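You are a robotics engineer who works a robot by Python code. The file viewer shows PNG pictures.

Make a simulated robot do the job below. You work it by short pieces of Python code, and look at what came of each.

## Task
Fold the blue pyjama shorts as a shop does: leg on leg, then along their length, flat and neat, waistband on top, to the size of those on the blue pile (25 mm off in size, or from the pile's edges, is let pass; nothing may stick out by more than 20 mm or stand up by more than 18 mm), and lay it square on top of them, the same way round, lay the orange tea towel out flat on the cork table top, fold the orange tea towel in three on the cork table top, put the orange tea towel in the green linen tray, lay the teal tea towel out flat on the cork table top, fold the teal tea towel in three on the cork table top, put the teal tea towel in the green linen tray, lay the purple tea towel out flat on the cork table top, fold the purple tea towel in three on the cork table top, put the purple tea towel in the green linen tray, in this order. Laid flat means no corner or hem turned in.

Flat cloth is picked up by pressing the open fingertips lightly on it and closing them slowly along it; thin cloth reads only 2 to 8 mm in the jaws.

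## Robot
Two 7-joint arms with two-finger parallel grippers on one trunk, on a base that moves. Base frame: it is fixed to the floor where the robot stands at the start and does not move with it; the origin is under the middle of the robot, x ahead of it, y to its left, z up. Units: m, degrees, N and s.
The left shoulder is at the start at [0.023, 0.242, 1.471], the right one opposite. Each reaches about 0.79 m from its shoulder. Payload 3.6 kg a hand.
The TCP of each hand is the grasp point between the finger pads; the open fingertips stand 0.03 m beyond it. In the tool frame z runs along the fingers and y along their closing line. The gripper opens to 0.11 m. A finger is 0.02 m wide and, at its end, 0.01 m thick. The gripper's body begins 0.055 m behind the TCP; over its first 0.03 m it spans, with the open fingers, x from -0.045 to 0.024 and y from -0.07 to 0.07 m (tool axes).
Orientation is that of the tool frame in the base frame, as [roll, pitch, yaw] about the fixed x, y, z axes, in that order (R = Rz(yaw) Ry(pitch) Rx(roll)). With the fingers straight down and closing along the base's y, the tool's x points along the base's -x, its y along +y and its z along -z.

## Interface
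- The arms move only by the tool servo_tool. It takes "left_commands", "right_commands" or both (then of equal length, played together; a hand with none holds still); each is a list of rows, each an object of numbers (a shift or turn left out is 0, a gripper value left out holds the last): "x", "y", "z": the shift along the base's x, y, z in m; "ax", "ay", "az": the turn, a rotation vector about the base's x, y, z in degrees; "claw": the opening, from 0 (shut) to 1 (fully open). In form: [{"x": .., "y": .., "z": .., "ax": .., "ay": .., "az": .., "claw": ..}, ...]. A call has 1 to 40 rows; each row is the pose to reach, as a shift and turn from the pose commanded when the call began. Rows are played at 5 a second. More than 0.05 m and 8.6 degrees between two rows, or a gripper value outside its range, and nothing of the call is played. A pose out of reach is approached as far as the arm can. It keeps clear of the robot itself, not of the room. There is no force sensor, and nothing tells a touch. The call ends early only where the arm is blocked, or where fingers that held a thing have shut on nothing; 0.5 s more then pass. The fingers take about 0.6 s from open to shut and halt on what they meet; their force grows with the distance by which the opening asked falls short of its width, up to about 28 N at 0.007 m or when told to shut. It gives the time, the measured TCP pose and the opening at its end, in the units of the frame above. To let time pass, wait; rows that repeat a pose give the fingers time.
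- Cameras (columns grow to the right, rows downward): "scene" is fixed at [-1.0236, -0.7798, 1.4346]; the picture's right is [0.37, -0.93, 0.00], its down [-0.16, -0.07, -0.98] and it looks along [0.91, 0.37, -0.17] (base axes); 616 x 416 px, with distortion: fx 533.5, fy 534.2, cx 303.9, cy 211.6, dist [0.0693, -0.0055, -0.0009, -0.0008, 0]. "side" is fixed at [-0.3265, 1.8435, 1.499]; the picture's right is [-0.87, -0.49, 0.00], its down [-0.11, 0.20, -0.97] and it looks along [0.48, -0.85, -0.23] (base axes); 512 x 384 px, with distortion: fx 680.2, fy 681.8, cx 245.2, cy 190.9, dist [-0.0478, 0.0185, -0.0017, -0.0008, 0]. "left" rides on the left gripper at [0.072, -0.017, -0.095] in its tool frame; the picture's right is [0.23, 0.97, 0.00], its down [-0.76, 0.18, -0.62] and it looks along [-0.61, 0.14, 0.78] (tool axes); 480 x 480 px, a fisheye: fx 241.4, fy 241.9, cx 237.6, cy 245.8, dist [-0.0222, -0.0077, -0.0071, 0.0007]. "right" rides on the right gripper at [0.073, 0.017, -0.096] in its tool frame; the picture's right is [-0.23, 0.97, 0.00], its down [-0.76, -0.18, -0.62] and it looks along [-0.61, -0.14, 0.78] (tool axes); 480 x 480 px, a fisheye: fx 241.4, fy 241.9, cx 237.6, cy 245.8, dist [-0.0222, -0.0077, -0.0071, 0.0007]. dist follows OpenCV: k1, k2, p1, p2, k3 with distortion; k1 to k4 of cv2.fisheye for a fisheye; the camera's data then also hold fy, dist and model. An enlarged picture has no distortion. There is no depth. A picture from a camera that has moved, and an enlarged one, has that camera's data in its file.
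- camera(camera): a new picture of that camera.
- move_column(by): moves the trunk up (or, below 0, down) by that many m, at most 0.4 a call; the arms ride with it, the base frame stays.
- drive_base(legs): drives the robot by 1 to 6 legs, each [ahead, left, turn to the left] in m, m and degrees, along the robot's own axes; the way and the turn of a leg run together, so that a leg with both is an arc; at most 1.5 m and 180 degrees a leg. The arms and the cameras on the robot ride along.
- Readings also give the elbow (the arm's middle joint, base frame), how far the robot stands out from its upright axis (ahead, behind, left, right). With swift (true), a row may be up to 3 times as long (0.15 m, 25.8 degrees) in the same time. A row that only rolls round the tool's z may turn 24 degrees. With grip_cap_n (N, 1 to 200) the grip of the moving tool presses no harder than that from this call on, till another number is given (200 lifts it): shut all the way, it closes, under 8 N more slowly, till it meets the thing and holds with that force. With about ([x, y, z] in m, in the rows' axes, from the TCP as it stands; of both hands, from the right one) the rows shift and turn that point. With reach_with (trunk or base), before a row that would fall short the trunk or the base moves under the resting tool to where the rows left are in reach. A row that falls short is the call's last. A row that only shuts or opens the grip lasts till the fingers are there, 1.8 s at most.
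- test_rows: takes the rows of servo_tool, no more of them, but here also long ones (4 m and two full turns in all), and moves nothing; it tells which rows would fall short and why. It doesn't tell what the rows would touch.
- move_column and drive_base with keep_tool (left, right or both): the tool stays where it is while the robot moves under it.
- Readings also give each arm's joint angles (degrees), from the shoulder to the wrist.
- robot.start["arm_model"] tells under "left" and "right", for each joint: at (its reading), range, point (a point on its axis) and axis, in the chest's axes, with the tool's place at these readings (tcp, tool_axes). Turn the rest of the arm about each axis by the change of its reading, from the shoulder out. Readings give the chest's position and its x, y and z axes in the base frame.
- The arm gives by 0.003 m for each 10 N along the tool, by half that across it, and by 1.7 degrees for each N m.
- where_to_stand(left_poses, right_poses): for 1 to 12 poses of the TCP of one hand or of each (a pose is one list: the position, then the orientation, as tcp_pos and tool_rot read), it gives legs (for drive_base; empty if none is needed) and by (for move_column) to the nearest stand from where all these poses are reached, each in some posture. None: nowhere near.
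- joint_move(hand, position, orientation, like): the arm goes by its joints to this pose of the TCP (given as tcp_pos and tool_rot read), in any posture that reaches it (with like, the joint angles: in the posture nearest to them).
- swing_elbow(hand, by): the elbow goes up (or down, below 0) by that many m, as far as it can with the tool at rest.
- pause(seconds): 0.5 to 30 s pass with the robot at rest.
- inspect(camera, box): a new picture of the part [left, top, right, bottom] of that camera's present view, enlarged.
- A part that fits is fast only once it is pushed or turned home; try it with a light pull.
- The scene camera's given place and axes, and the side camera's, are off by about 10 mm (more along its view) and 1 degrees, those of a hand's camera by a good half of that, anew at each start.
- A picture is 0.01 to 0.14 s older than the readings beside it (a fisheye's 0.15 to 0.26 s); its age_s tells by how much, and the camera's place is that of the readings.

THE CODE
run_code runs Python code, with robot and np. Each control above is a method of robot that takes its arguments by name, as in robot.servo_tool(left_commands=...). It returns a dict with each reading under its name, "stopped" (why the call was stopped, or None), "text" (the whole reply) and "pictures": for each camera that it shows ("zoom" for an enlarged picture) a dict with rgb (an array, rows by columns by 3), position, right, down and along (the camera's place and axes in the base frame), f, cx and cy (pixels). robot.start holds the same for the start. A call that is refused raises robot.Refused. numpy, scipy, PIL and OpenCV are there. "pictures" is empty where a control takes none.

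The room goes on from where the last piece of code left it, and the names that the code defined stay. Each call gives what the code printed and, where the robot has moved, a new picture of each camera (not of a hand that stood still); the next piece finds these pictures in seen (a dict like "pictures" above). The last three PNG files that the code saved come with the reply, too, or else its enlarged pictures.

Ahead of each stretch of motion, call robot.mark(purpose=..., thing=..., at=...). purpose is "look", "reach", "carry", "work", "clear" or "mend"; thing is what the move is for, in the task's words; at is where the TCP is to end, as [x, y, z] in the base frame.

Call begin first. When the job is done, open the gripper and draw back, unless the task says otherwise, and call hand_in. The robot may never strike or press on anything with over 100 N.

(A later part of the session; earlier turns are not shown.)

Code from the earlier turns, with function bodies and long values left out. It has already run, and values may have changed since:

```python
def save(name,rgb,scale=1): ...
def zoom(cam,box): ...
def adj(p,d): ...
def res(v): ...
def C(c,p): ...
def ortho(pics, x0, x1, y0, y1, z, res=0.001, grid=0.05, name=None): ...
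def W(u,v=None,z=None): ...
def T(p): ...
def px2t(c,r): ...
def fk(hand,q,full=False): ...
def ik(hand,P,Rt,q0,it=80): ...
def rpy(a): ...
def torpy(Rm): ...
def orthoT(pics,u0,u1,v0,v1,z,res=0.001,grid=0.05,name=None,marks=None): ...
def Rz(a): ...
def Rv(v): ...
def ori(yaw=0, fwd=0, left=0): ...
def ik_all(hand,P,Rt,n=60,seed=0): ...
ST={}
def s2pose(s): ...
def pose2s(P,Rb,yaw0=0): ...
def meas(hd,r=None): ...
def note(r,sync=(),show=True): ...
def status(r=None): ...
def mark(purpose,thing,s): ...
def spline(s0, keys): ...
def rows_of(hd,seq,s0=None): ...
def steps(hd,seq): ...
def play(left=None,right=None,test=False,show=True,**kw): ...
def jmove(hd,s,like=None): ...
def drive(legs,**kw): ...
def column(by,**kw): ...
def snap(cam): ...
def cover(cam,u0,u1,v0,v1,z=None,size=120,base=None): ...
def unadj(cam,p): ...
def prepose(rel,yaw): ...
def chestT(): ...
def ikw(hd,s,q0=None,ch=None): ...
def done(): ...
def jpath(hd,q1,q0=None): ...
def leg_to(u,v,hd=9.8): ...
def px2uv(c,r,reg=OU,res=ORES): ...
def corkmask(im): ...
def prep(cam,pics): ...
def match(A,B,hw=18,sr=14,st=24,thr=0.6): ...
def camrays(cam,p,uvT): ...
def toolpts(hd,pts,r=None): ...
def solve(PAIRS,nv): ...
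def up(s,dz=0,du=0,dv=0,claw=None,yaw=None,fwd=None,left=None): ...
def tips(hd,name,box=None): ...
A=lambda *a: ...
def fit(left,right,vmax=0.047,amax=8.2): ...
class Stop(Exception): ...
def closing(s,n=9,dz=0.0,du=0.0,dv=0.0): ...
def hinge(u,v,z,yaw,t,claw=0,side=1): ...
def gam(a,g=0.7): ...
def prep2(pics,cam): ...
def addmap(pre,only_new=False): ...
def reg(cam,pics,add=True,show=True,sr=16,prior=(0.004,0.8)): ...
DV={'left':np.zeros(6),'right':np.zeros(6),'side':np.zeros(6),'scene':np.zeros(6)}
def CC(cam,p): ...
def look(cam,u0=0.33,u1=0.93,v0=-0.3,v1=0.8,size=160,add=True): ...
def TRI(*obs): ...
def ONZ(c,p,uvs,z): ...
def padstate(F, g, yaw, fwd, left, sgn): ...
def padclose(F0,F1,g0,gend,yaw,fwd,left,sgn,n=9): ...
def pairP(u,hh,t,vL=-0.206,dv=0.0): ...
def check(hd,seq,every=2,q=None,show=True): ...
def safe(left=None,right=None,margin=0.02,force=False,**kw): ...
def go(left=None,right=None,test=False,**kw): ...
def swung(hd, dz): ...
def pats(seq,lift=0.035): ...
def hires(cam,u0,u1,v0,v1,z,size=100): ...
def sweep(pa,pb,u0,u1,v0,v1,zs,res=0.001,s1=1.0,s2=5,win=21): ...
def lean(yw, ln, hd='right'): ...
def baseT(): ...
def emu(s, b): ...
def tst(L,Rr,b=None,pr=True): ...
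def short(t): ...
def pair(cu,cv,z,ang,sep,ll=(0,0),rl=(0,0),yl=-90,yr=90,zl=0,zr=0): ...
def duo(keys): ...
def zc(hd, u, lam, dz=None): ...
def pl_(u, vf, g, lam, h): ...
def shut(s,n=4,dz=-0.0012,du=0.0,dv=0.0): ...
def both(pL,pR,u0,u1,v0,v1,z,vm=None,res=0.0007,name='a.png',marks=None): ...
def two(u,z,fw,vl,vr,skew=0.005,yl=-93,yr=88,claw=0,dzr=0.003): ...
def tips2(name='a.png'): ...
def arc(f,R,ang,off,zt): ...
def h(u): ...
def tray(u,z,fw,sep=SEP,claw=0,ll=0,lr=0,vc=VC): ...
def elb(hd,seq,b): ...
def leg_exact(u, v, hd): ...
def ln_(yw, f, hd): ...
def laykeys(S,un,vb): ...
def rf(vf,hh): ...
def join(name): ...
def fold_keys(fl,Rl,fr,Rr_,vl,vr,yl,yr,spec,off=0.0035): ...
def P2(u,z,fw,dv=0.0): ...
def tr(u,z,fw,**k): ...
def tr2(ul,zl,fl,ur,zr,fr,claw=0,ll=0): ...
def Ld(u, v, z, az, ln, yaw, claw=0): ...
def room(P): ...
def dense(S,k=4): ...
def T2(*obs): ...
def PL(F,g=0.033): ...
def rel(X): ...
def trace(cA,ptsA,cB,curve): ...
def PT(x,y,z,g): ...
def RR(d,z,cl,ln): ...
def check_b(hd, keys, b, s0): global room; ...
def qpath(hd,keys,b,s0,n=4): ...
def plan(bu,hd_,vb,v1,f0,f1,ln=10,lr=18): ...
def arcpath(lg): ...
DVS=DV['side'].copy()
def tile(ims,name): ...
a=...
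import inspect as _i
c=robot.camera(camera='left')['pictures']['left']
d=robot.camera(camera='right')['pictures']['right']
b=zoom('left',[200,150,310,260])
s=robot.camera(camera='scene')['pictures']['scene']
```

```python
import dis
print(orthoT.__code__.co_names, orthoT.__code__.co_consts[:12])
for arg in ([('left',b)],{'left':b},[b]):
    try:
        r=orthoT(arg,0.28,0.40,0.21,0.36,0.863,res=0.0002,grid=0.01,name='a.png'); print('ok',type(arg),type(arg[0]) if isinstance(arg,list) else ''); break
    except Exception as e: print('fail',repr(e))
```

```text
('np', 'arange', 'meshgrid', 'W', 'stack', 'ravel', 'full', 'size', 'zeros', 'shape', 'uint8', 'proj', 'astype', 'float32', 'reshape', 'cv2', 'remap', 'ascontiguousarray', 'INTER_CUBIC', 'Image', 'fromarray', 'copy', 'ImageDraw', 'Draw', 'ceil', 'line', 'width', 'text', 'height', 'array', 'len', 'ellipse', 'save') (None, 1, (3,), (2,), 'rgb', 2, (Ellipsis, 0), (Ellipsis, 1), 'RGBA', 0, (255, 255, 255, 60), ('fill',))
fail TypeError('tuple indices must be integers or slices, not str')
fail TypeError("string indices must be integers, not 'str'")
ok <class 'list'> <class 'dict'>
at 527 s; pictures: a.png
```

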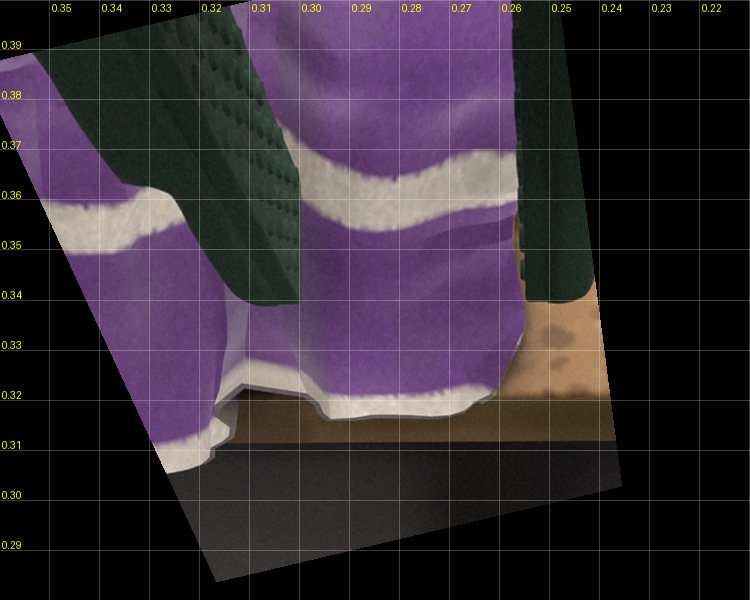

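```python
DV['side']=DVS.copy()
p=hires('side',0.27,0.87,0.18,0.62,0.863)
orthoT(p if isinstance(p,list) else [p],0.27,0.87,0.18,0.62,0.863,res=0.0007,grid=0.05,name='a.png')
L=[A(0.345,0.272,0.885,0,0,0,0),A(0.345,0.272,0.8612,0,0,0,0),A(0.328,0.247,0.8612,0,0,0,0),A(0.324,0.243,0.88,0,0,0,0)]
Rr=[A(0.765,0.25,0.93,179,7.7,3,0.1),A(0.765,0.30,0.92,179,7.7,5,0),A(0.765,0.34,0.91,179,7.7,6,0),A(0.80,0.36,0.866,179,9,6,0)]
print(go(L,Rr,test=True))
```

```text
Traceback (most recent call last):
  File "code245", line 6, in <module>
    print(go(L,Rr,test=True))
          ~~^^^^^^^^^^^^^^^^
  File "code63", line 30, in go
    l,r=fit(left,right)
        ~~~^^^^^^^^^^^^
  File "code29", line 7, in fit
    seq=spline(ST[k],v); ps=[s2pose(ST[k])]+[s2pose(s) for s in seq]; cum=np.cumsum([x[0] for x in v])
  File "code11", line 29, in spline
    t=np.r_[0,np.cumsum([k[0] for k in keys])]; Y=np.array([s0]+[k[1] for k in keys],float)
                                                  ~~~~~~~~^^^^^^^^^^^^^^^^^^^^^^^^^^^^^^^^^
ValueError: setting an array element with a sequence. The requested array has an inhomogeneous shape after 1 dimensions. The detected shape was (5,) + inhomogeneous part.
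at 527 s; pictures: a.png
```

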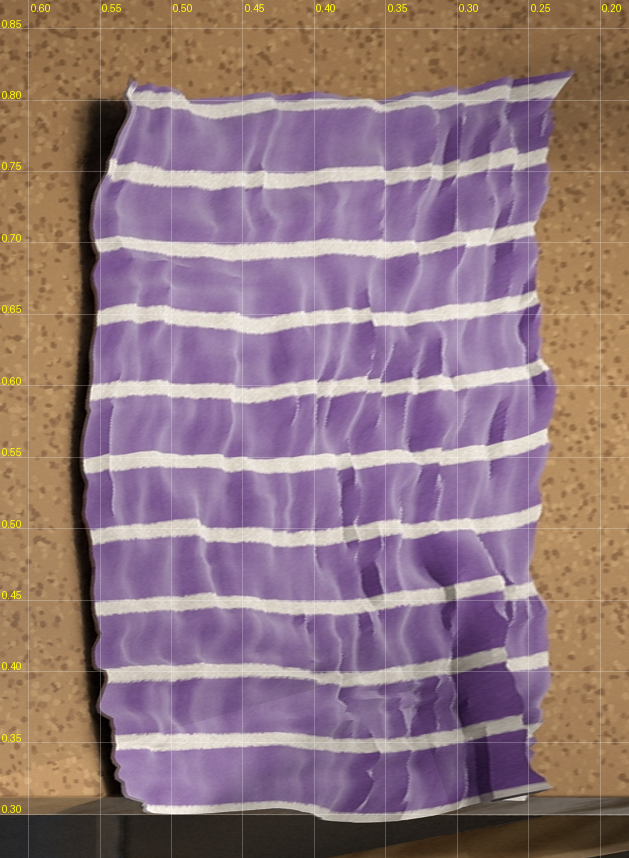

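```python
L=[(3,A(0.345,0.272,0.880,0,0,0,0)),(2,A(0.345,0.272,0.8608,0,0,0,0)),(1,A(0.345,0.272,0.8606,0,0,0,0)),(4,A(0.329,0.249,0.8606,0,0,0,0)),(1,A(0.329,0.249,0.8606,0,0,0,0))]
Rr=[(4,A(0.763,0.25,0.93,179,7.7,4,0)),(4,A(0.765,0.31,0.915,179,7.7,6,0)),(3,A(0.765,0.34,0.905,179,7.7,7,0))]
print(go(L,Rr,test=True))
print(go(None,[(6,A(0.765,0.34,0.905,179,7.7,7,0)),(3,A(0.765,0.34,0.866,179,7.7,7,0)),(3,A(0.805,0.35,0.866,179,10,7,0))],test=True))
```

```text
left rows 11 max step [0.016 0.   ]
right rows 11 max step [0.019 0.55 ]
every row is in reach
{'stopped': None, 'text': 'every row is in reach', 'every row is in reach': '', 'pictures': {}}
right ik err 0.0183 {}
right rows 12 max step [0.034 1.03 ]
right hand would fall short: row 11, 12 (row 11: the arm is stretched; short by 0.012 m and 1.0 degrees; the last pose is in reach with the trunk moved by -0.05 m; with reach_with the robot looks for a place from which the rows are in reach)
{'stopped': None, 'text': 'right hand would fall short: row 11, 12 (row 11: the arm is stretched; short by 0.012 m and 1.0 degrees; the last pose is in reach with the trunk moved by -0.05 m; with reach_with the robot looks for a place from which the rows are in reach)', 'right hand would fall short': 'row 11, 12 (row 11: the arm is stretched; short by 0.012 m and 1.0 degrees; the last pose is in reach with the trunk moved by -0.05 m; with reach_with the robot looks for a place from which the rows are in reach)', 'pictures': {}}
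at 527 s; pictures: scene, side
```

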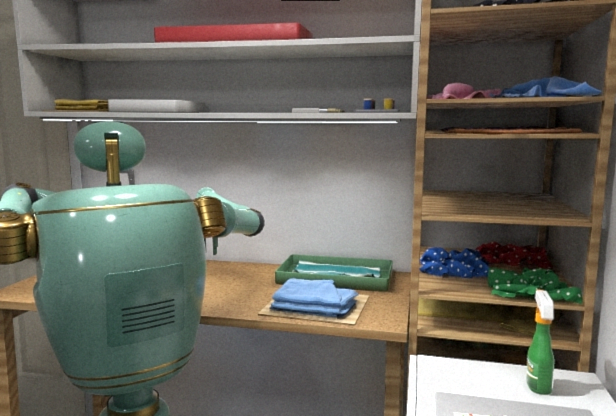

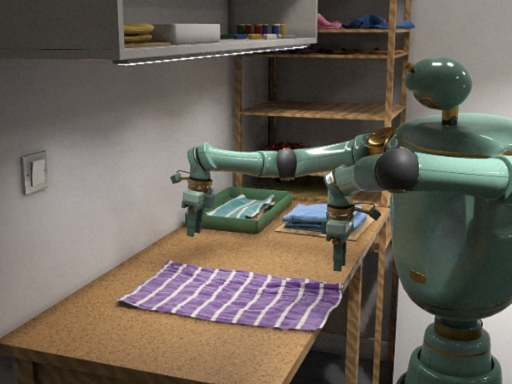

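```python
L=[(3,A(0.345,0.272,0.880,0,0,0,0)),(2,A(0.345,0.272,0.8608,0,0,0,0)),(1,A(0.345,0.272,0.8606,0,0,0,0)),(4,A(0.329,0.249,0.8606,0,0,0,0)),(1,A(0.329,0.249,0.8606,0,0,0,0))]
Rr=[(4,A(0.768,0.25,0.93,179,11,4,0)),(4,A(0.775,0.31,0.915,179,15,6,0)),(3,A(0.778,0.34,0.905,179,17,7,0))]
mark('mend','purple tea towel',L[-1][1])
r=safe(L,Rr); status()
b=zoom('left',[170,130,330,290]); save('b.png',gam(b['rgb']),2)
orthoT([b],0.27,0.39,0.19,0.34,0.863,res=0.0002,grid=0.01,name='a.png')
c=zoom('side',[290,250,375,314]); save('c.png',c['rgb'],2)
```

```text
Traceback (most recent call last):
  File "code247", line 4, in <module>
    r=safe(L,Rr); status()
  File "code63", line 23, in safe
    if s is not None and check(hd,s)<margin: ok=False
                         ~~~~~^^^^^^
  File "code63", line 5, in check
    P,Rb=s2pose(s); q,e,pts=ik(hd,Rc.T@(P-c),Rc.T@Rb,q,60); emax=max(emax,e); pts=T(c+pts@Rc.T); els.append(pts[3])
         ~~~~~~^^^
  File "code11", line 6, in s2pose
    Rt=ori(*s[3:6]); return W(np.array(s[:3])-TIP*Rt[:,2]), RT@Rt
                              ~~~~~~~~^^^^^^^
ValueError: setting an array element with a sequence. The requested array has an inhomogeneous shape after 1 dimensions. The detected shape was (2,) + inhomogeneous part.
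at 527 s; pictures: none, as the robot has not moved
```

```python
r=go(L,Rr); status()
b=zoom('left',[170,130,330,290]); save('b.png',gam(b['rgb']),2)
orthoT([b],0.27,0.39,0.19,0.34,0.863,res=0.0002,grid=0.01,name='a.png')
c=zoom('side',[290,250,375,314]); save('c.png',c['rgb'],2)
```

```text
every row is in reach
left rows 11 max step [0.016 0.   ]
right rows 11 max step [0.019 1.2  ]
left tip [0.3287 0.2491 0.8616] ang [0.1 0.2 0.1] gap 0.0 err [-0.0003  0.0001  0.001 ] q [ 102  -12 -110   97  114  -82   85] elb [0.17 0.47 1.18]
right tip [0.7782 0.3395 0.9053] ang [179.   17.    6.7] gap 0.0 err [ 0.0002 -0.0005  0.0003] q [ 79  31 -55  49  80 -98 -92] elb [0.54 0.08 1.1 ]
t 530.0 chest [0.063 0.138 1.179] base [0.0071, 0.098, 56.3]
left tip [0.3287 0.2491 0.8616] ang [0.1 0.2 0.1] gap 0.0 err [-0.0003  0.0001  0.001 ] q [ 102  -12 -110   97  114  -82   85] elb [0.17 0.47 1.18]
right tip [0.7782 0.3395 0.9053] ang [179.   17.    6.7] gap 0.0 err [ 0.0002 -0.0005  0.0003] q [ 79  31 -55  49  80 -98 -92] elb [0.54 0.08 1.1 ]
t 530.0 chest [0.063 0.138 1.179] base [0.0071, 0.098, 56.3]
at 530 s; pictures: scene, right, left, side, b.png, a.png, c.png
```

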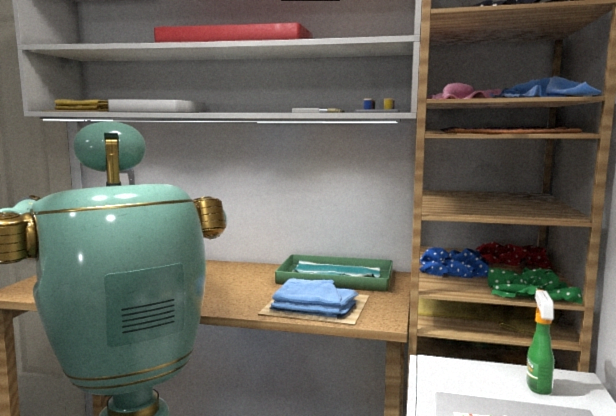

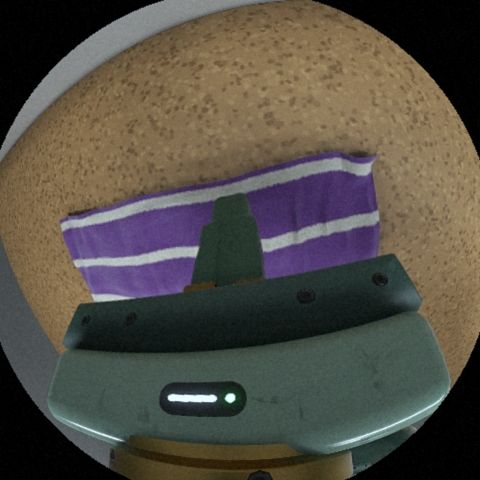

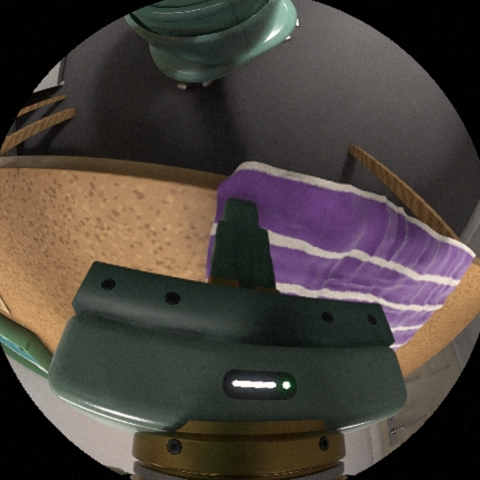

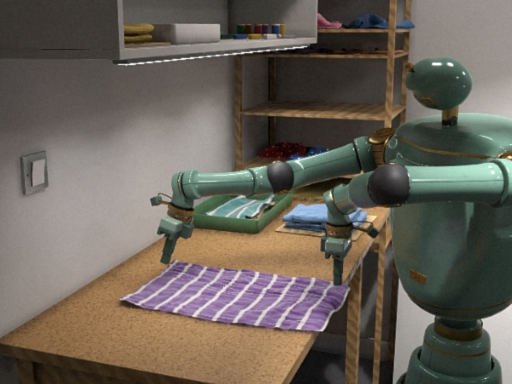

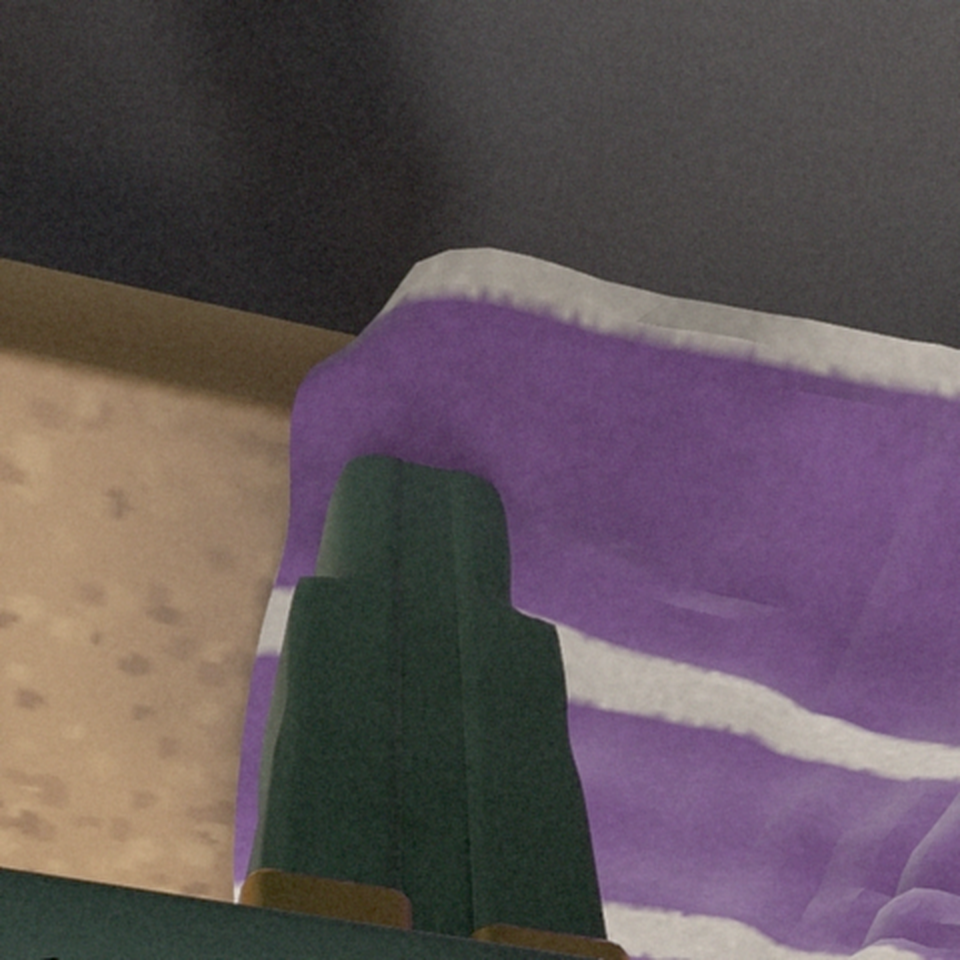

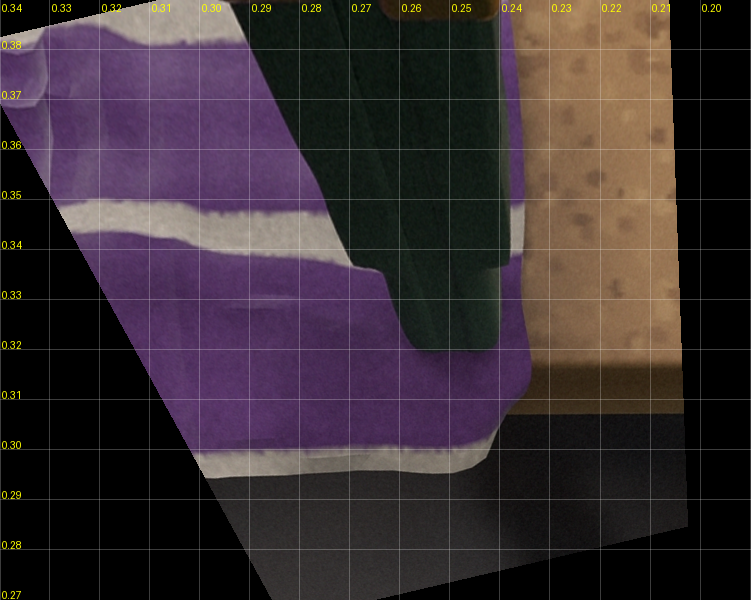

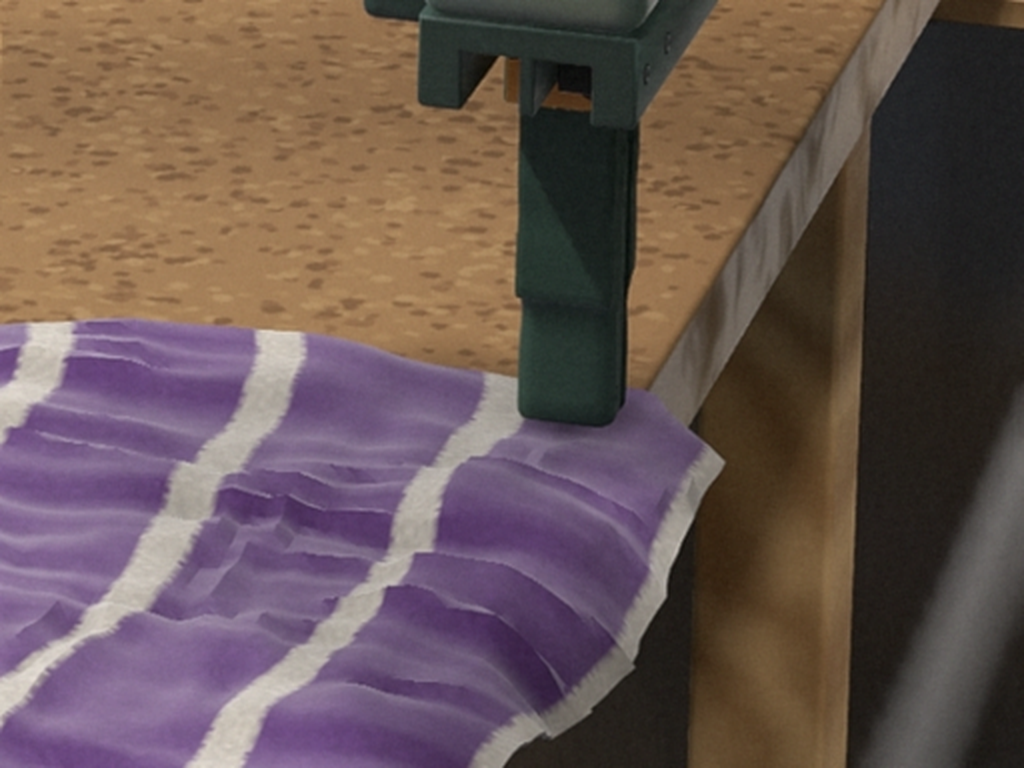

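```python
print(go(None,[(3,A(0.778,0.345,0.8665,179,19,7,0)),(5,A(0.818,0.348,0.8665,179,21,7,0))],test=True)['text'])
L=[(1,A(0.327,0.248,0.868,0,0,0,0)),(2,A(0.3115,0.243,0.868,0,0,0,0)),(2,A(0.3105,0.242,0.8603,0,0,0,0)),(1,A(0.3105,0.242,0.8603,0,0,0,0))]
Rr=[(3,A(0.778,0.345,0.878,179,20,7,0)),(2,A(0.778,0.345,0.8668,179,20,7,0)),(1,A(0.778,0.345,0.8668,179,20,7,0))]
mark('mend','purple tea towel',L[-1][1])
r=go(L,Rr)
b=zoom('left',[170,130,330,290]); save('b.png',gam(b['rgb']),2)
c=zoom('side',[290,250,375,314]); save('c.png',c['rgb'],2)
```

```text
right rows 8 max step [0.017 0.764]
every row is in reach
every row is in reach
every row is in reach
left rows 6 max step [0.009 0.   ]
right rows 6 max step [0.011 1.266]
left tip [0.3098 0.2424 0.8614] ang [0.1 0.3 0.1] gap 0.0 err [-0.0007  0.0004  0.0011] q [ 103  -12 -111  101  113  -80   89] elb [0.17 0.47 1.19]
right tip [0.7783 0.3448 0.8711] ang [179.1  20.2   7.4] gap 0.0 err [ 0.0003 -0.0002  0.0043] q [ 75  30 -56  49  74 -90 -92] elb [0.53 0.08 1.08]
t 531.2 chest [0.061 0.137 1.18 ] base [0.0071, 0.098, 56.3]
at 531 s; pictures: scene, right, left, side, b.png, c.png
```

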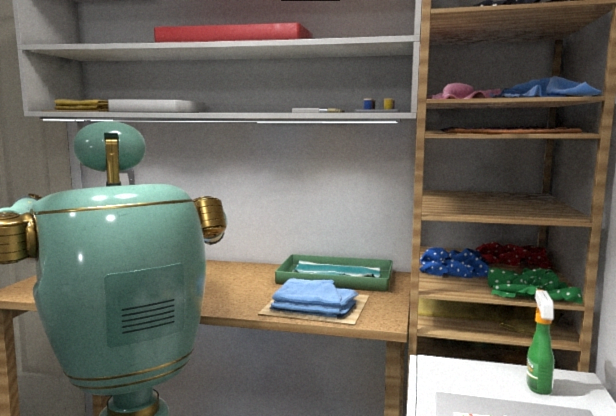

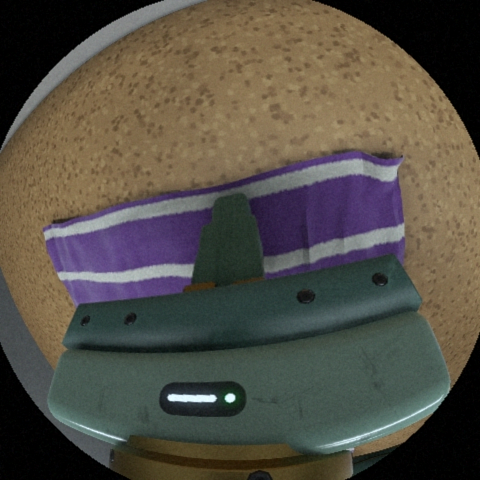

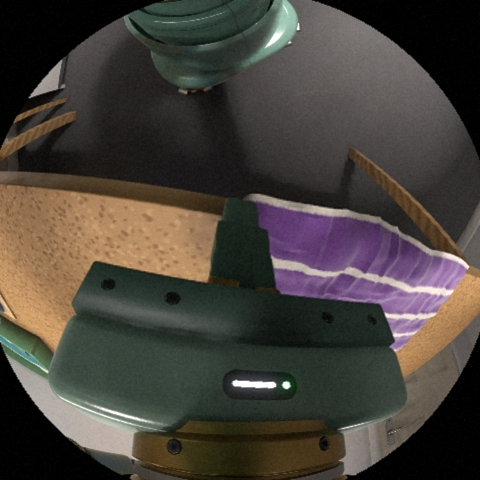

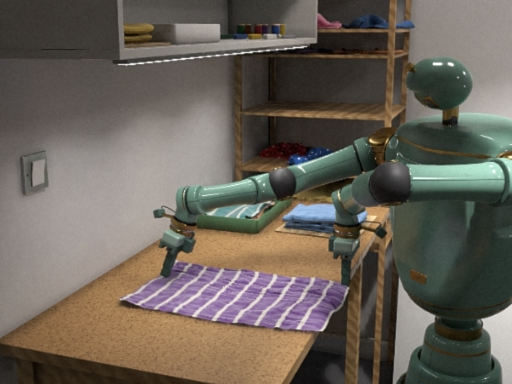

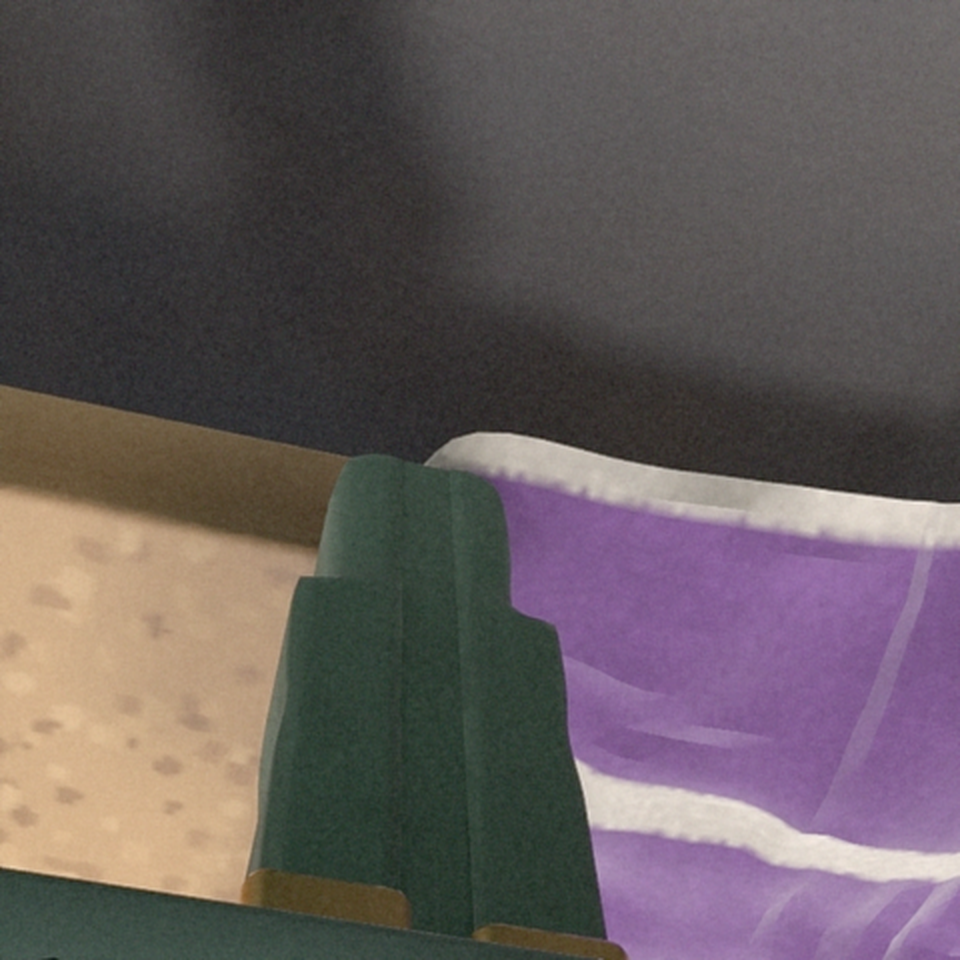

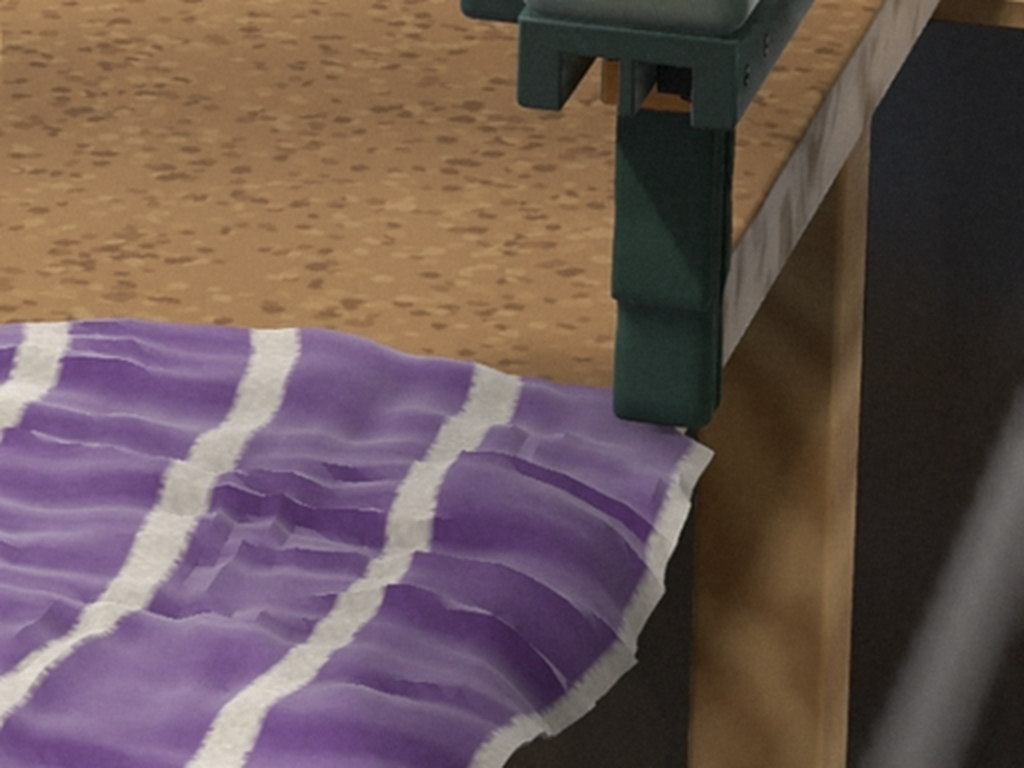

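```python
L=[(3,A(0.324,0.246,0.8603,0,0,0,0)),(3,A(0.340,0.249,0.8603,0,0,0,0)),(2,A(0.352,0.249,0.8603,0,0,0,0)),(1,A(0.352,0.249,0.8603,0,0,0,0))]
Rr=[(3,A(0.791,0.347,0.8698,179,20.3,7,0)),(3,A(0.806,0.348,0.8700,179,20.7,7,0)),(2,A(0.816,0.348,0.8700,179,21,7,0)),(1,A(0.816,0.348,0.8700,179,21,7,0))]
mark('mend','purple tea towel',L[-1][1])
r=go(L,Rr)
b=zoom('left',[170,130,330,290]); save('b.png',gam(b['rgb']),2)
c=zoom('side',[280,250,365,314]); save('c.png',c['rgb'],2)
```

```text
every row is in reach
left rows 9 max step [0.007 0.   ]
right rows 9 max step [0.006 0.185]
left tip [0.3511 0.2493 0.8614] ang [ 0.  -0.   0.1] gap 0.0 err [-0.0009  0.0003  0.0011] q [ 101  -14 -110   90  116  -83   81] elb [0.18 0.46 1.18]
right tip [0.8153 0.3476 0.8714] ang [178.8  21.1   6.9] gap 0.0 err [-0.0007 -0.0004  0.0014] q [  82   21  -56   24   70  -79 -108] elb [0.52 0.13 1.11]
t 533.5 chest [0.062 0.138 1.179] base [0.0071, 0.098, 56.3]
at 533 s; pictures: scene, right, left, side, b.png, c.png
```

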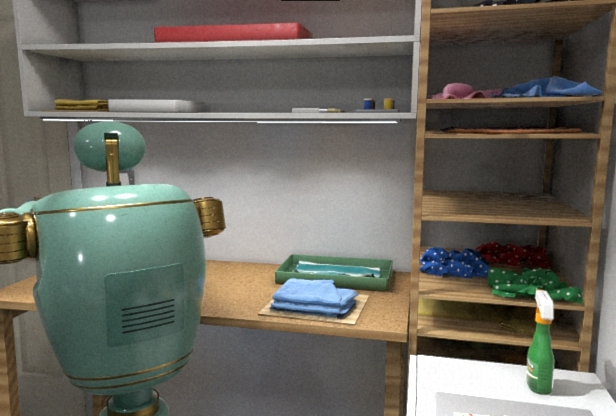

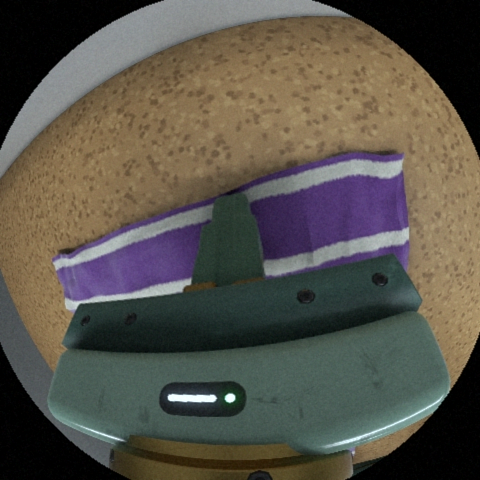

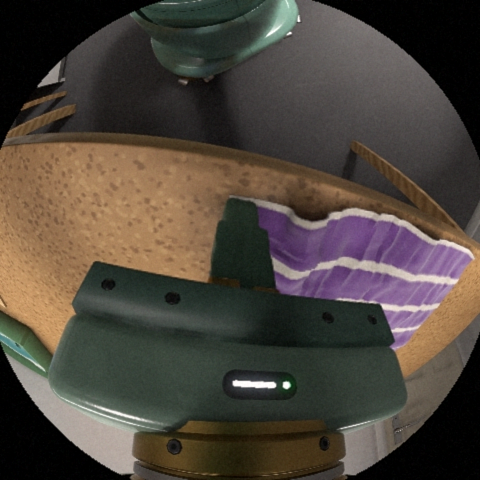

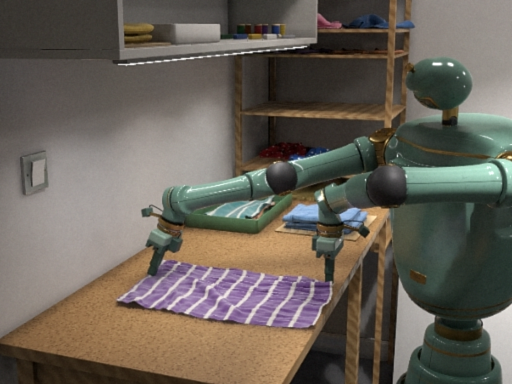

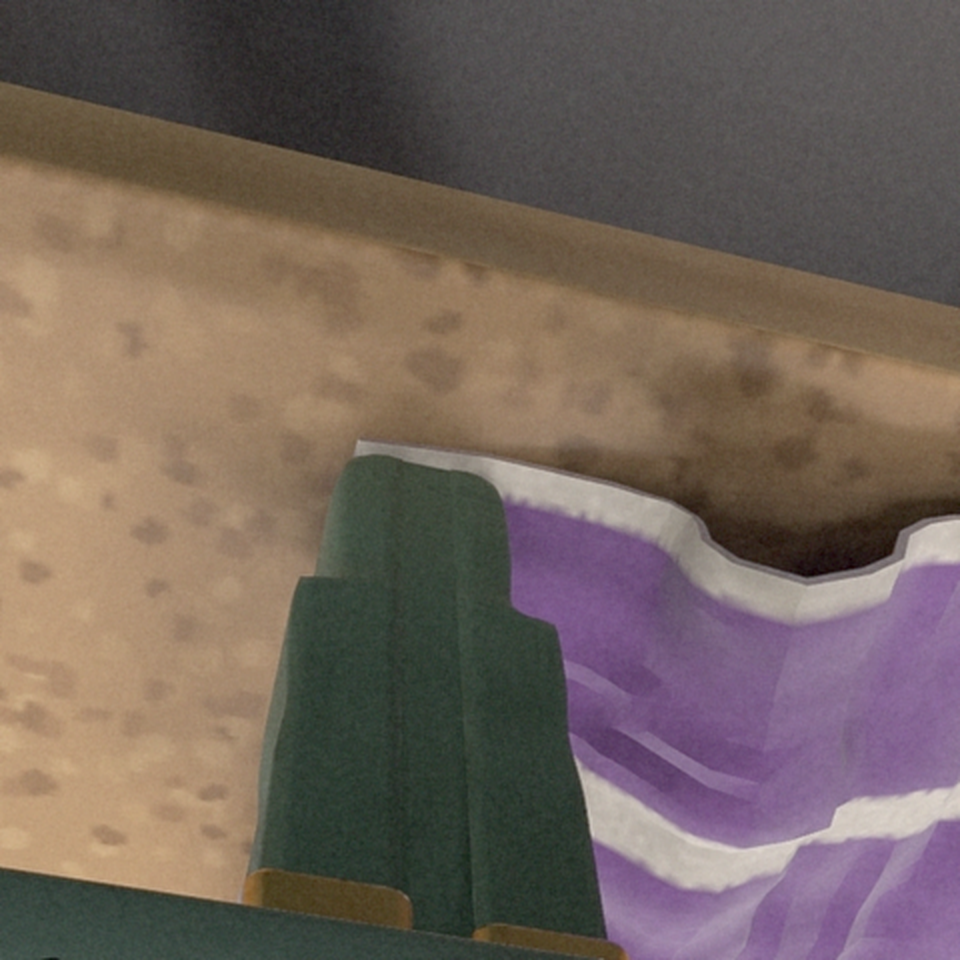

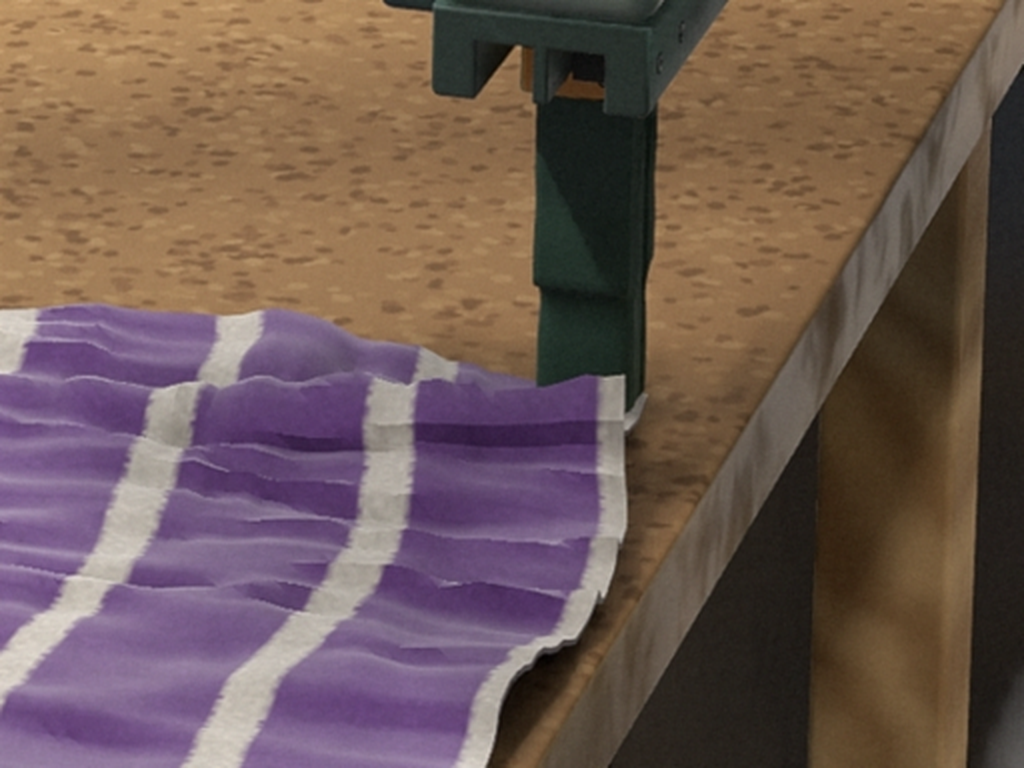

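```python
L=[(4,A(0.347,0.231,0.8604,0,0,0,0)),(1,A(0.347,0.231,0.8604,0,0,0,0))]
Rr=[(2,A(0.816,0.348,0.880,179,21,7,0)),(3,A(0.800,0.335,0.93,179,18,5,0))]
mark('mend','purple tea towel',L[-1][1])
r=go(L,Rr)
b=zoom('left',[170,130,330,290]); save('b.png',gam(b['rgb']),2)
c=zoom('side',[90,225,360,345]); save('c.png',c['rgb'],2)
```

```text
every row is in reach
left rows 5 max step [0.006 0.   ]
right rows 5 max step [0.023 1.607]
left tip [0.3472 0.2311 0.8615] ang [0.  0.1 0.1] gap 0.0 err [0.0002 0.0001 0.0011] q [ 102  -17 -110   90  116  -83   84] elb [0.19 0.45 1.18]
right tip [0.8005 0.3347 0.9304] ang [178.8  18.2   5.2] gap 0.0 err [ 0.0005 -0.0003  0.0004] q [ 83  28 -52  40  77 -99 -96] elb [0.54 0.1  1.12]
t 534.9 chest [0.063 0.138 1.179] base [0.0071, 0.098, 56.3]
at 535 s; pictures: scene, right, left, side, b.png, c.png
```

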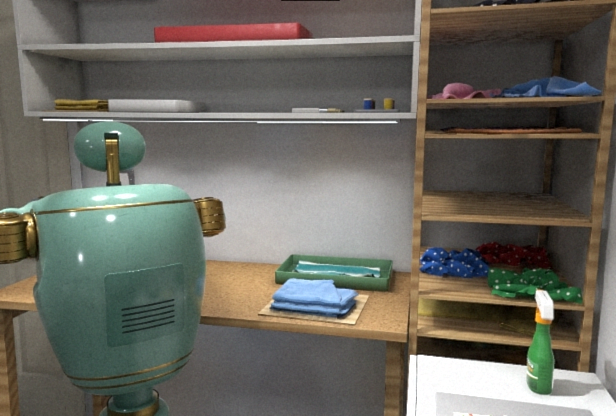

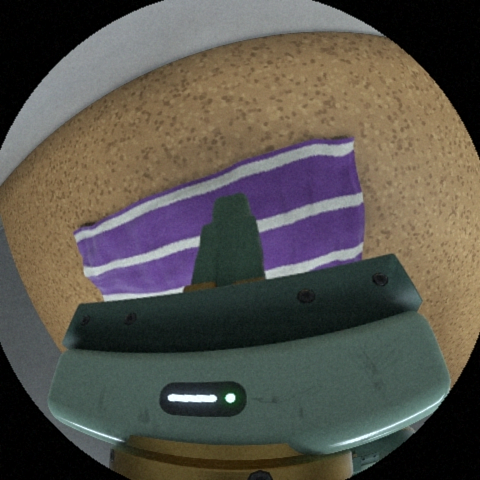

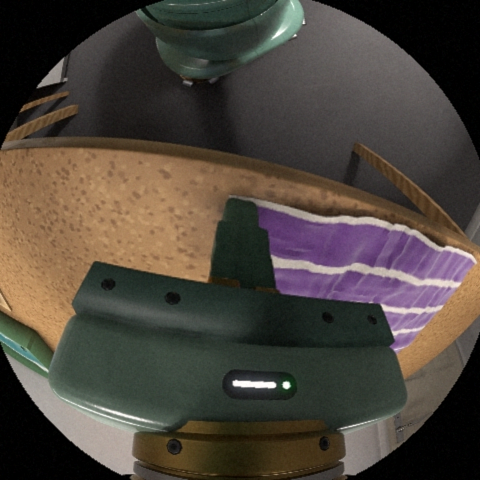

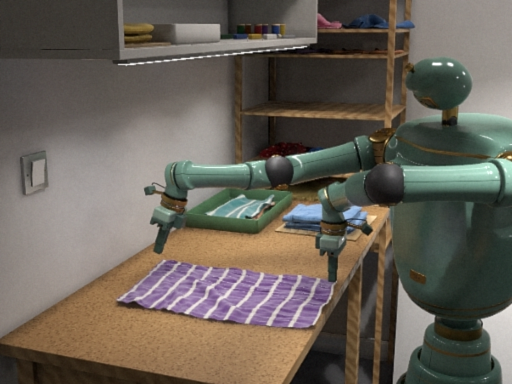

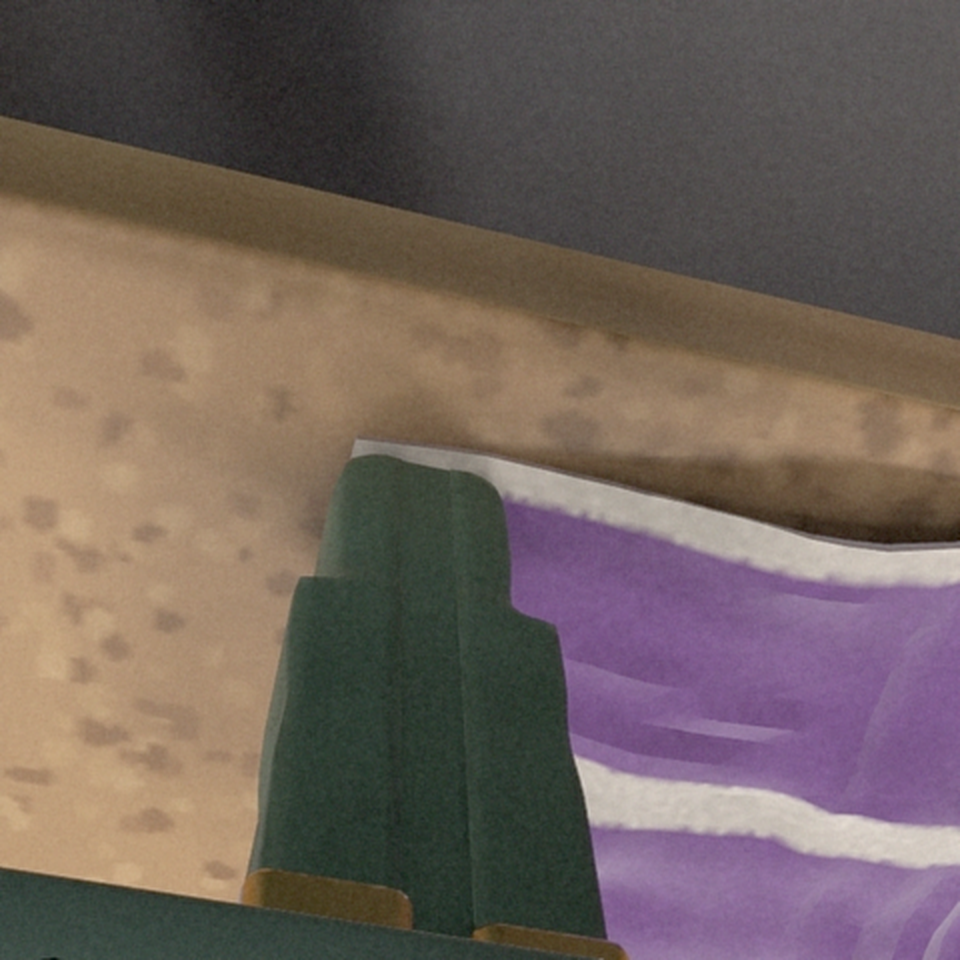

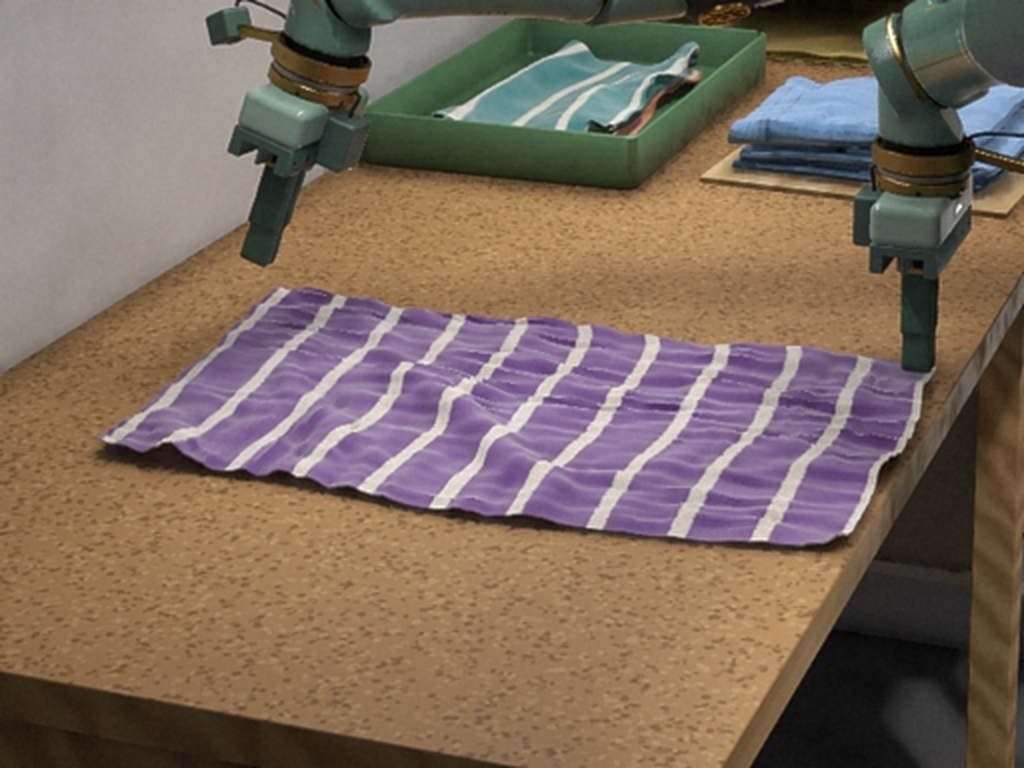

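```python
L=[(2,A(0.347,0.231,0.875,0,0,0,0)),(3,A(0.350,0.235,0.94,0,0,0,0.1))]
mark('clear','purple tea towel',L[-1][1])
r=go(L,None)
b=zoom('left',[170,110,330,270]); save('b.png',gam(b['rgb']),2)
c=zoom('side',[90,225,360,345]); save('c.png',c['rgb'],2)
p=hires('side',0.27,0.89,0.16,0.62,0.863)
orthoT(p if isinstance(p,list) else [p],0.27,0.89,0.16,0.62,0.863,res=0.0007,grid=0.05,name='a.png');
```

```text
every row is in reach
left rows 5 max step [0.027 0.   ]
left tip [0.3499 0.2349 0.9405] ang [0.  0.2 0. ] gap 0.011 err [-0.0001 -0.0001  0.0005] q [ 111  -14 -102   93  127  -88   84] elb [0.18 0.46 1.23]
right tip [0.8006 0.3349 0.9299] ang [178.9  18.2   5.3] gap 0.0 err [ 0.0006 -0.0001 -0.0001] q [ 83  28 -52  40  77 -99 -97] elb [0.53 0.1  1.12]
t 536.3 chest [0.063 0.138 1.179] base [0.0071, 0.098, 56.3]
at 536 s; pictures: scene, left, side, b.png, c.png, a.png
```

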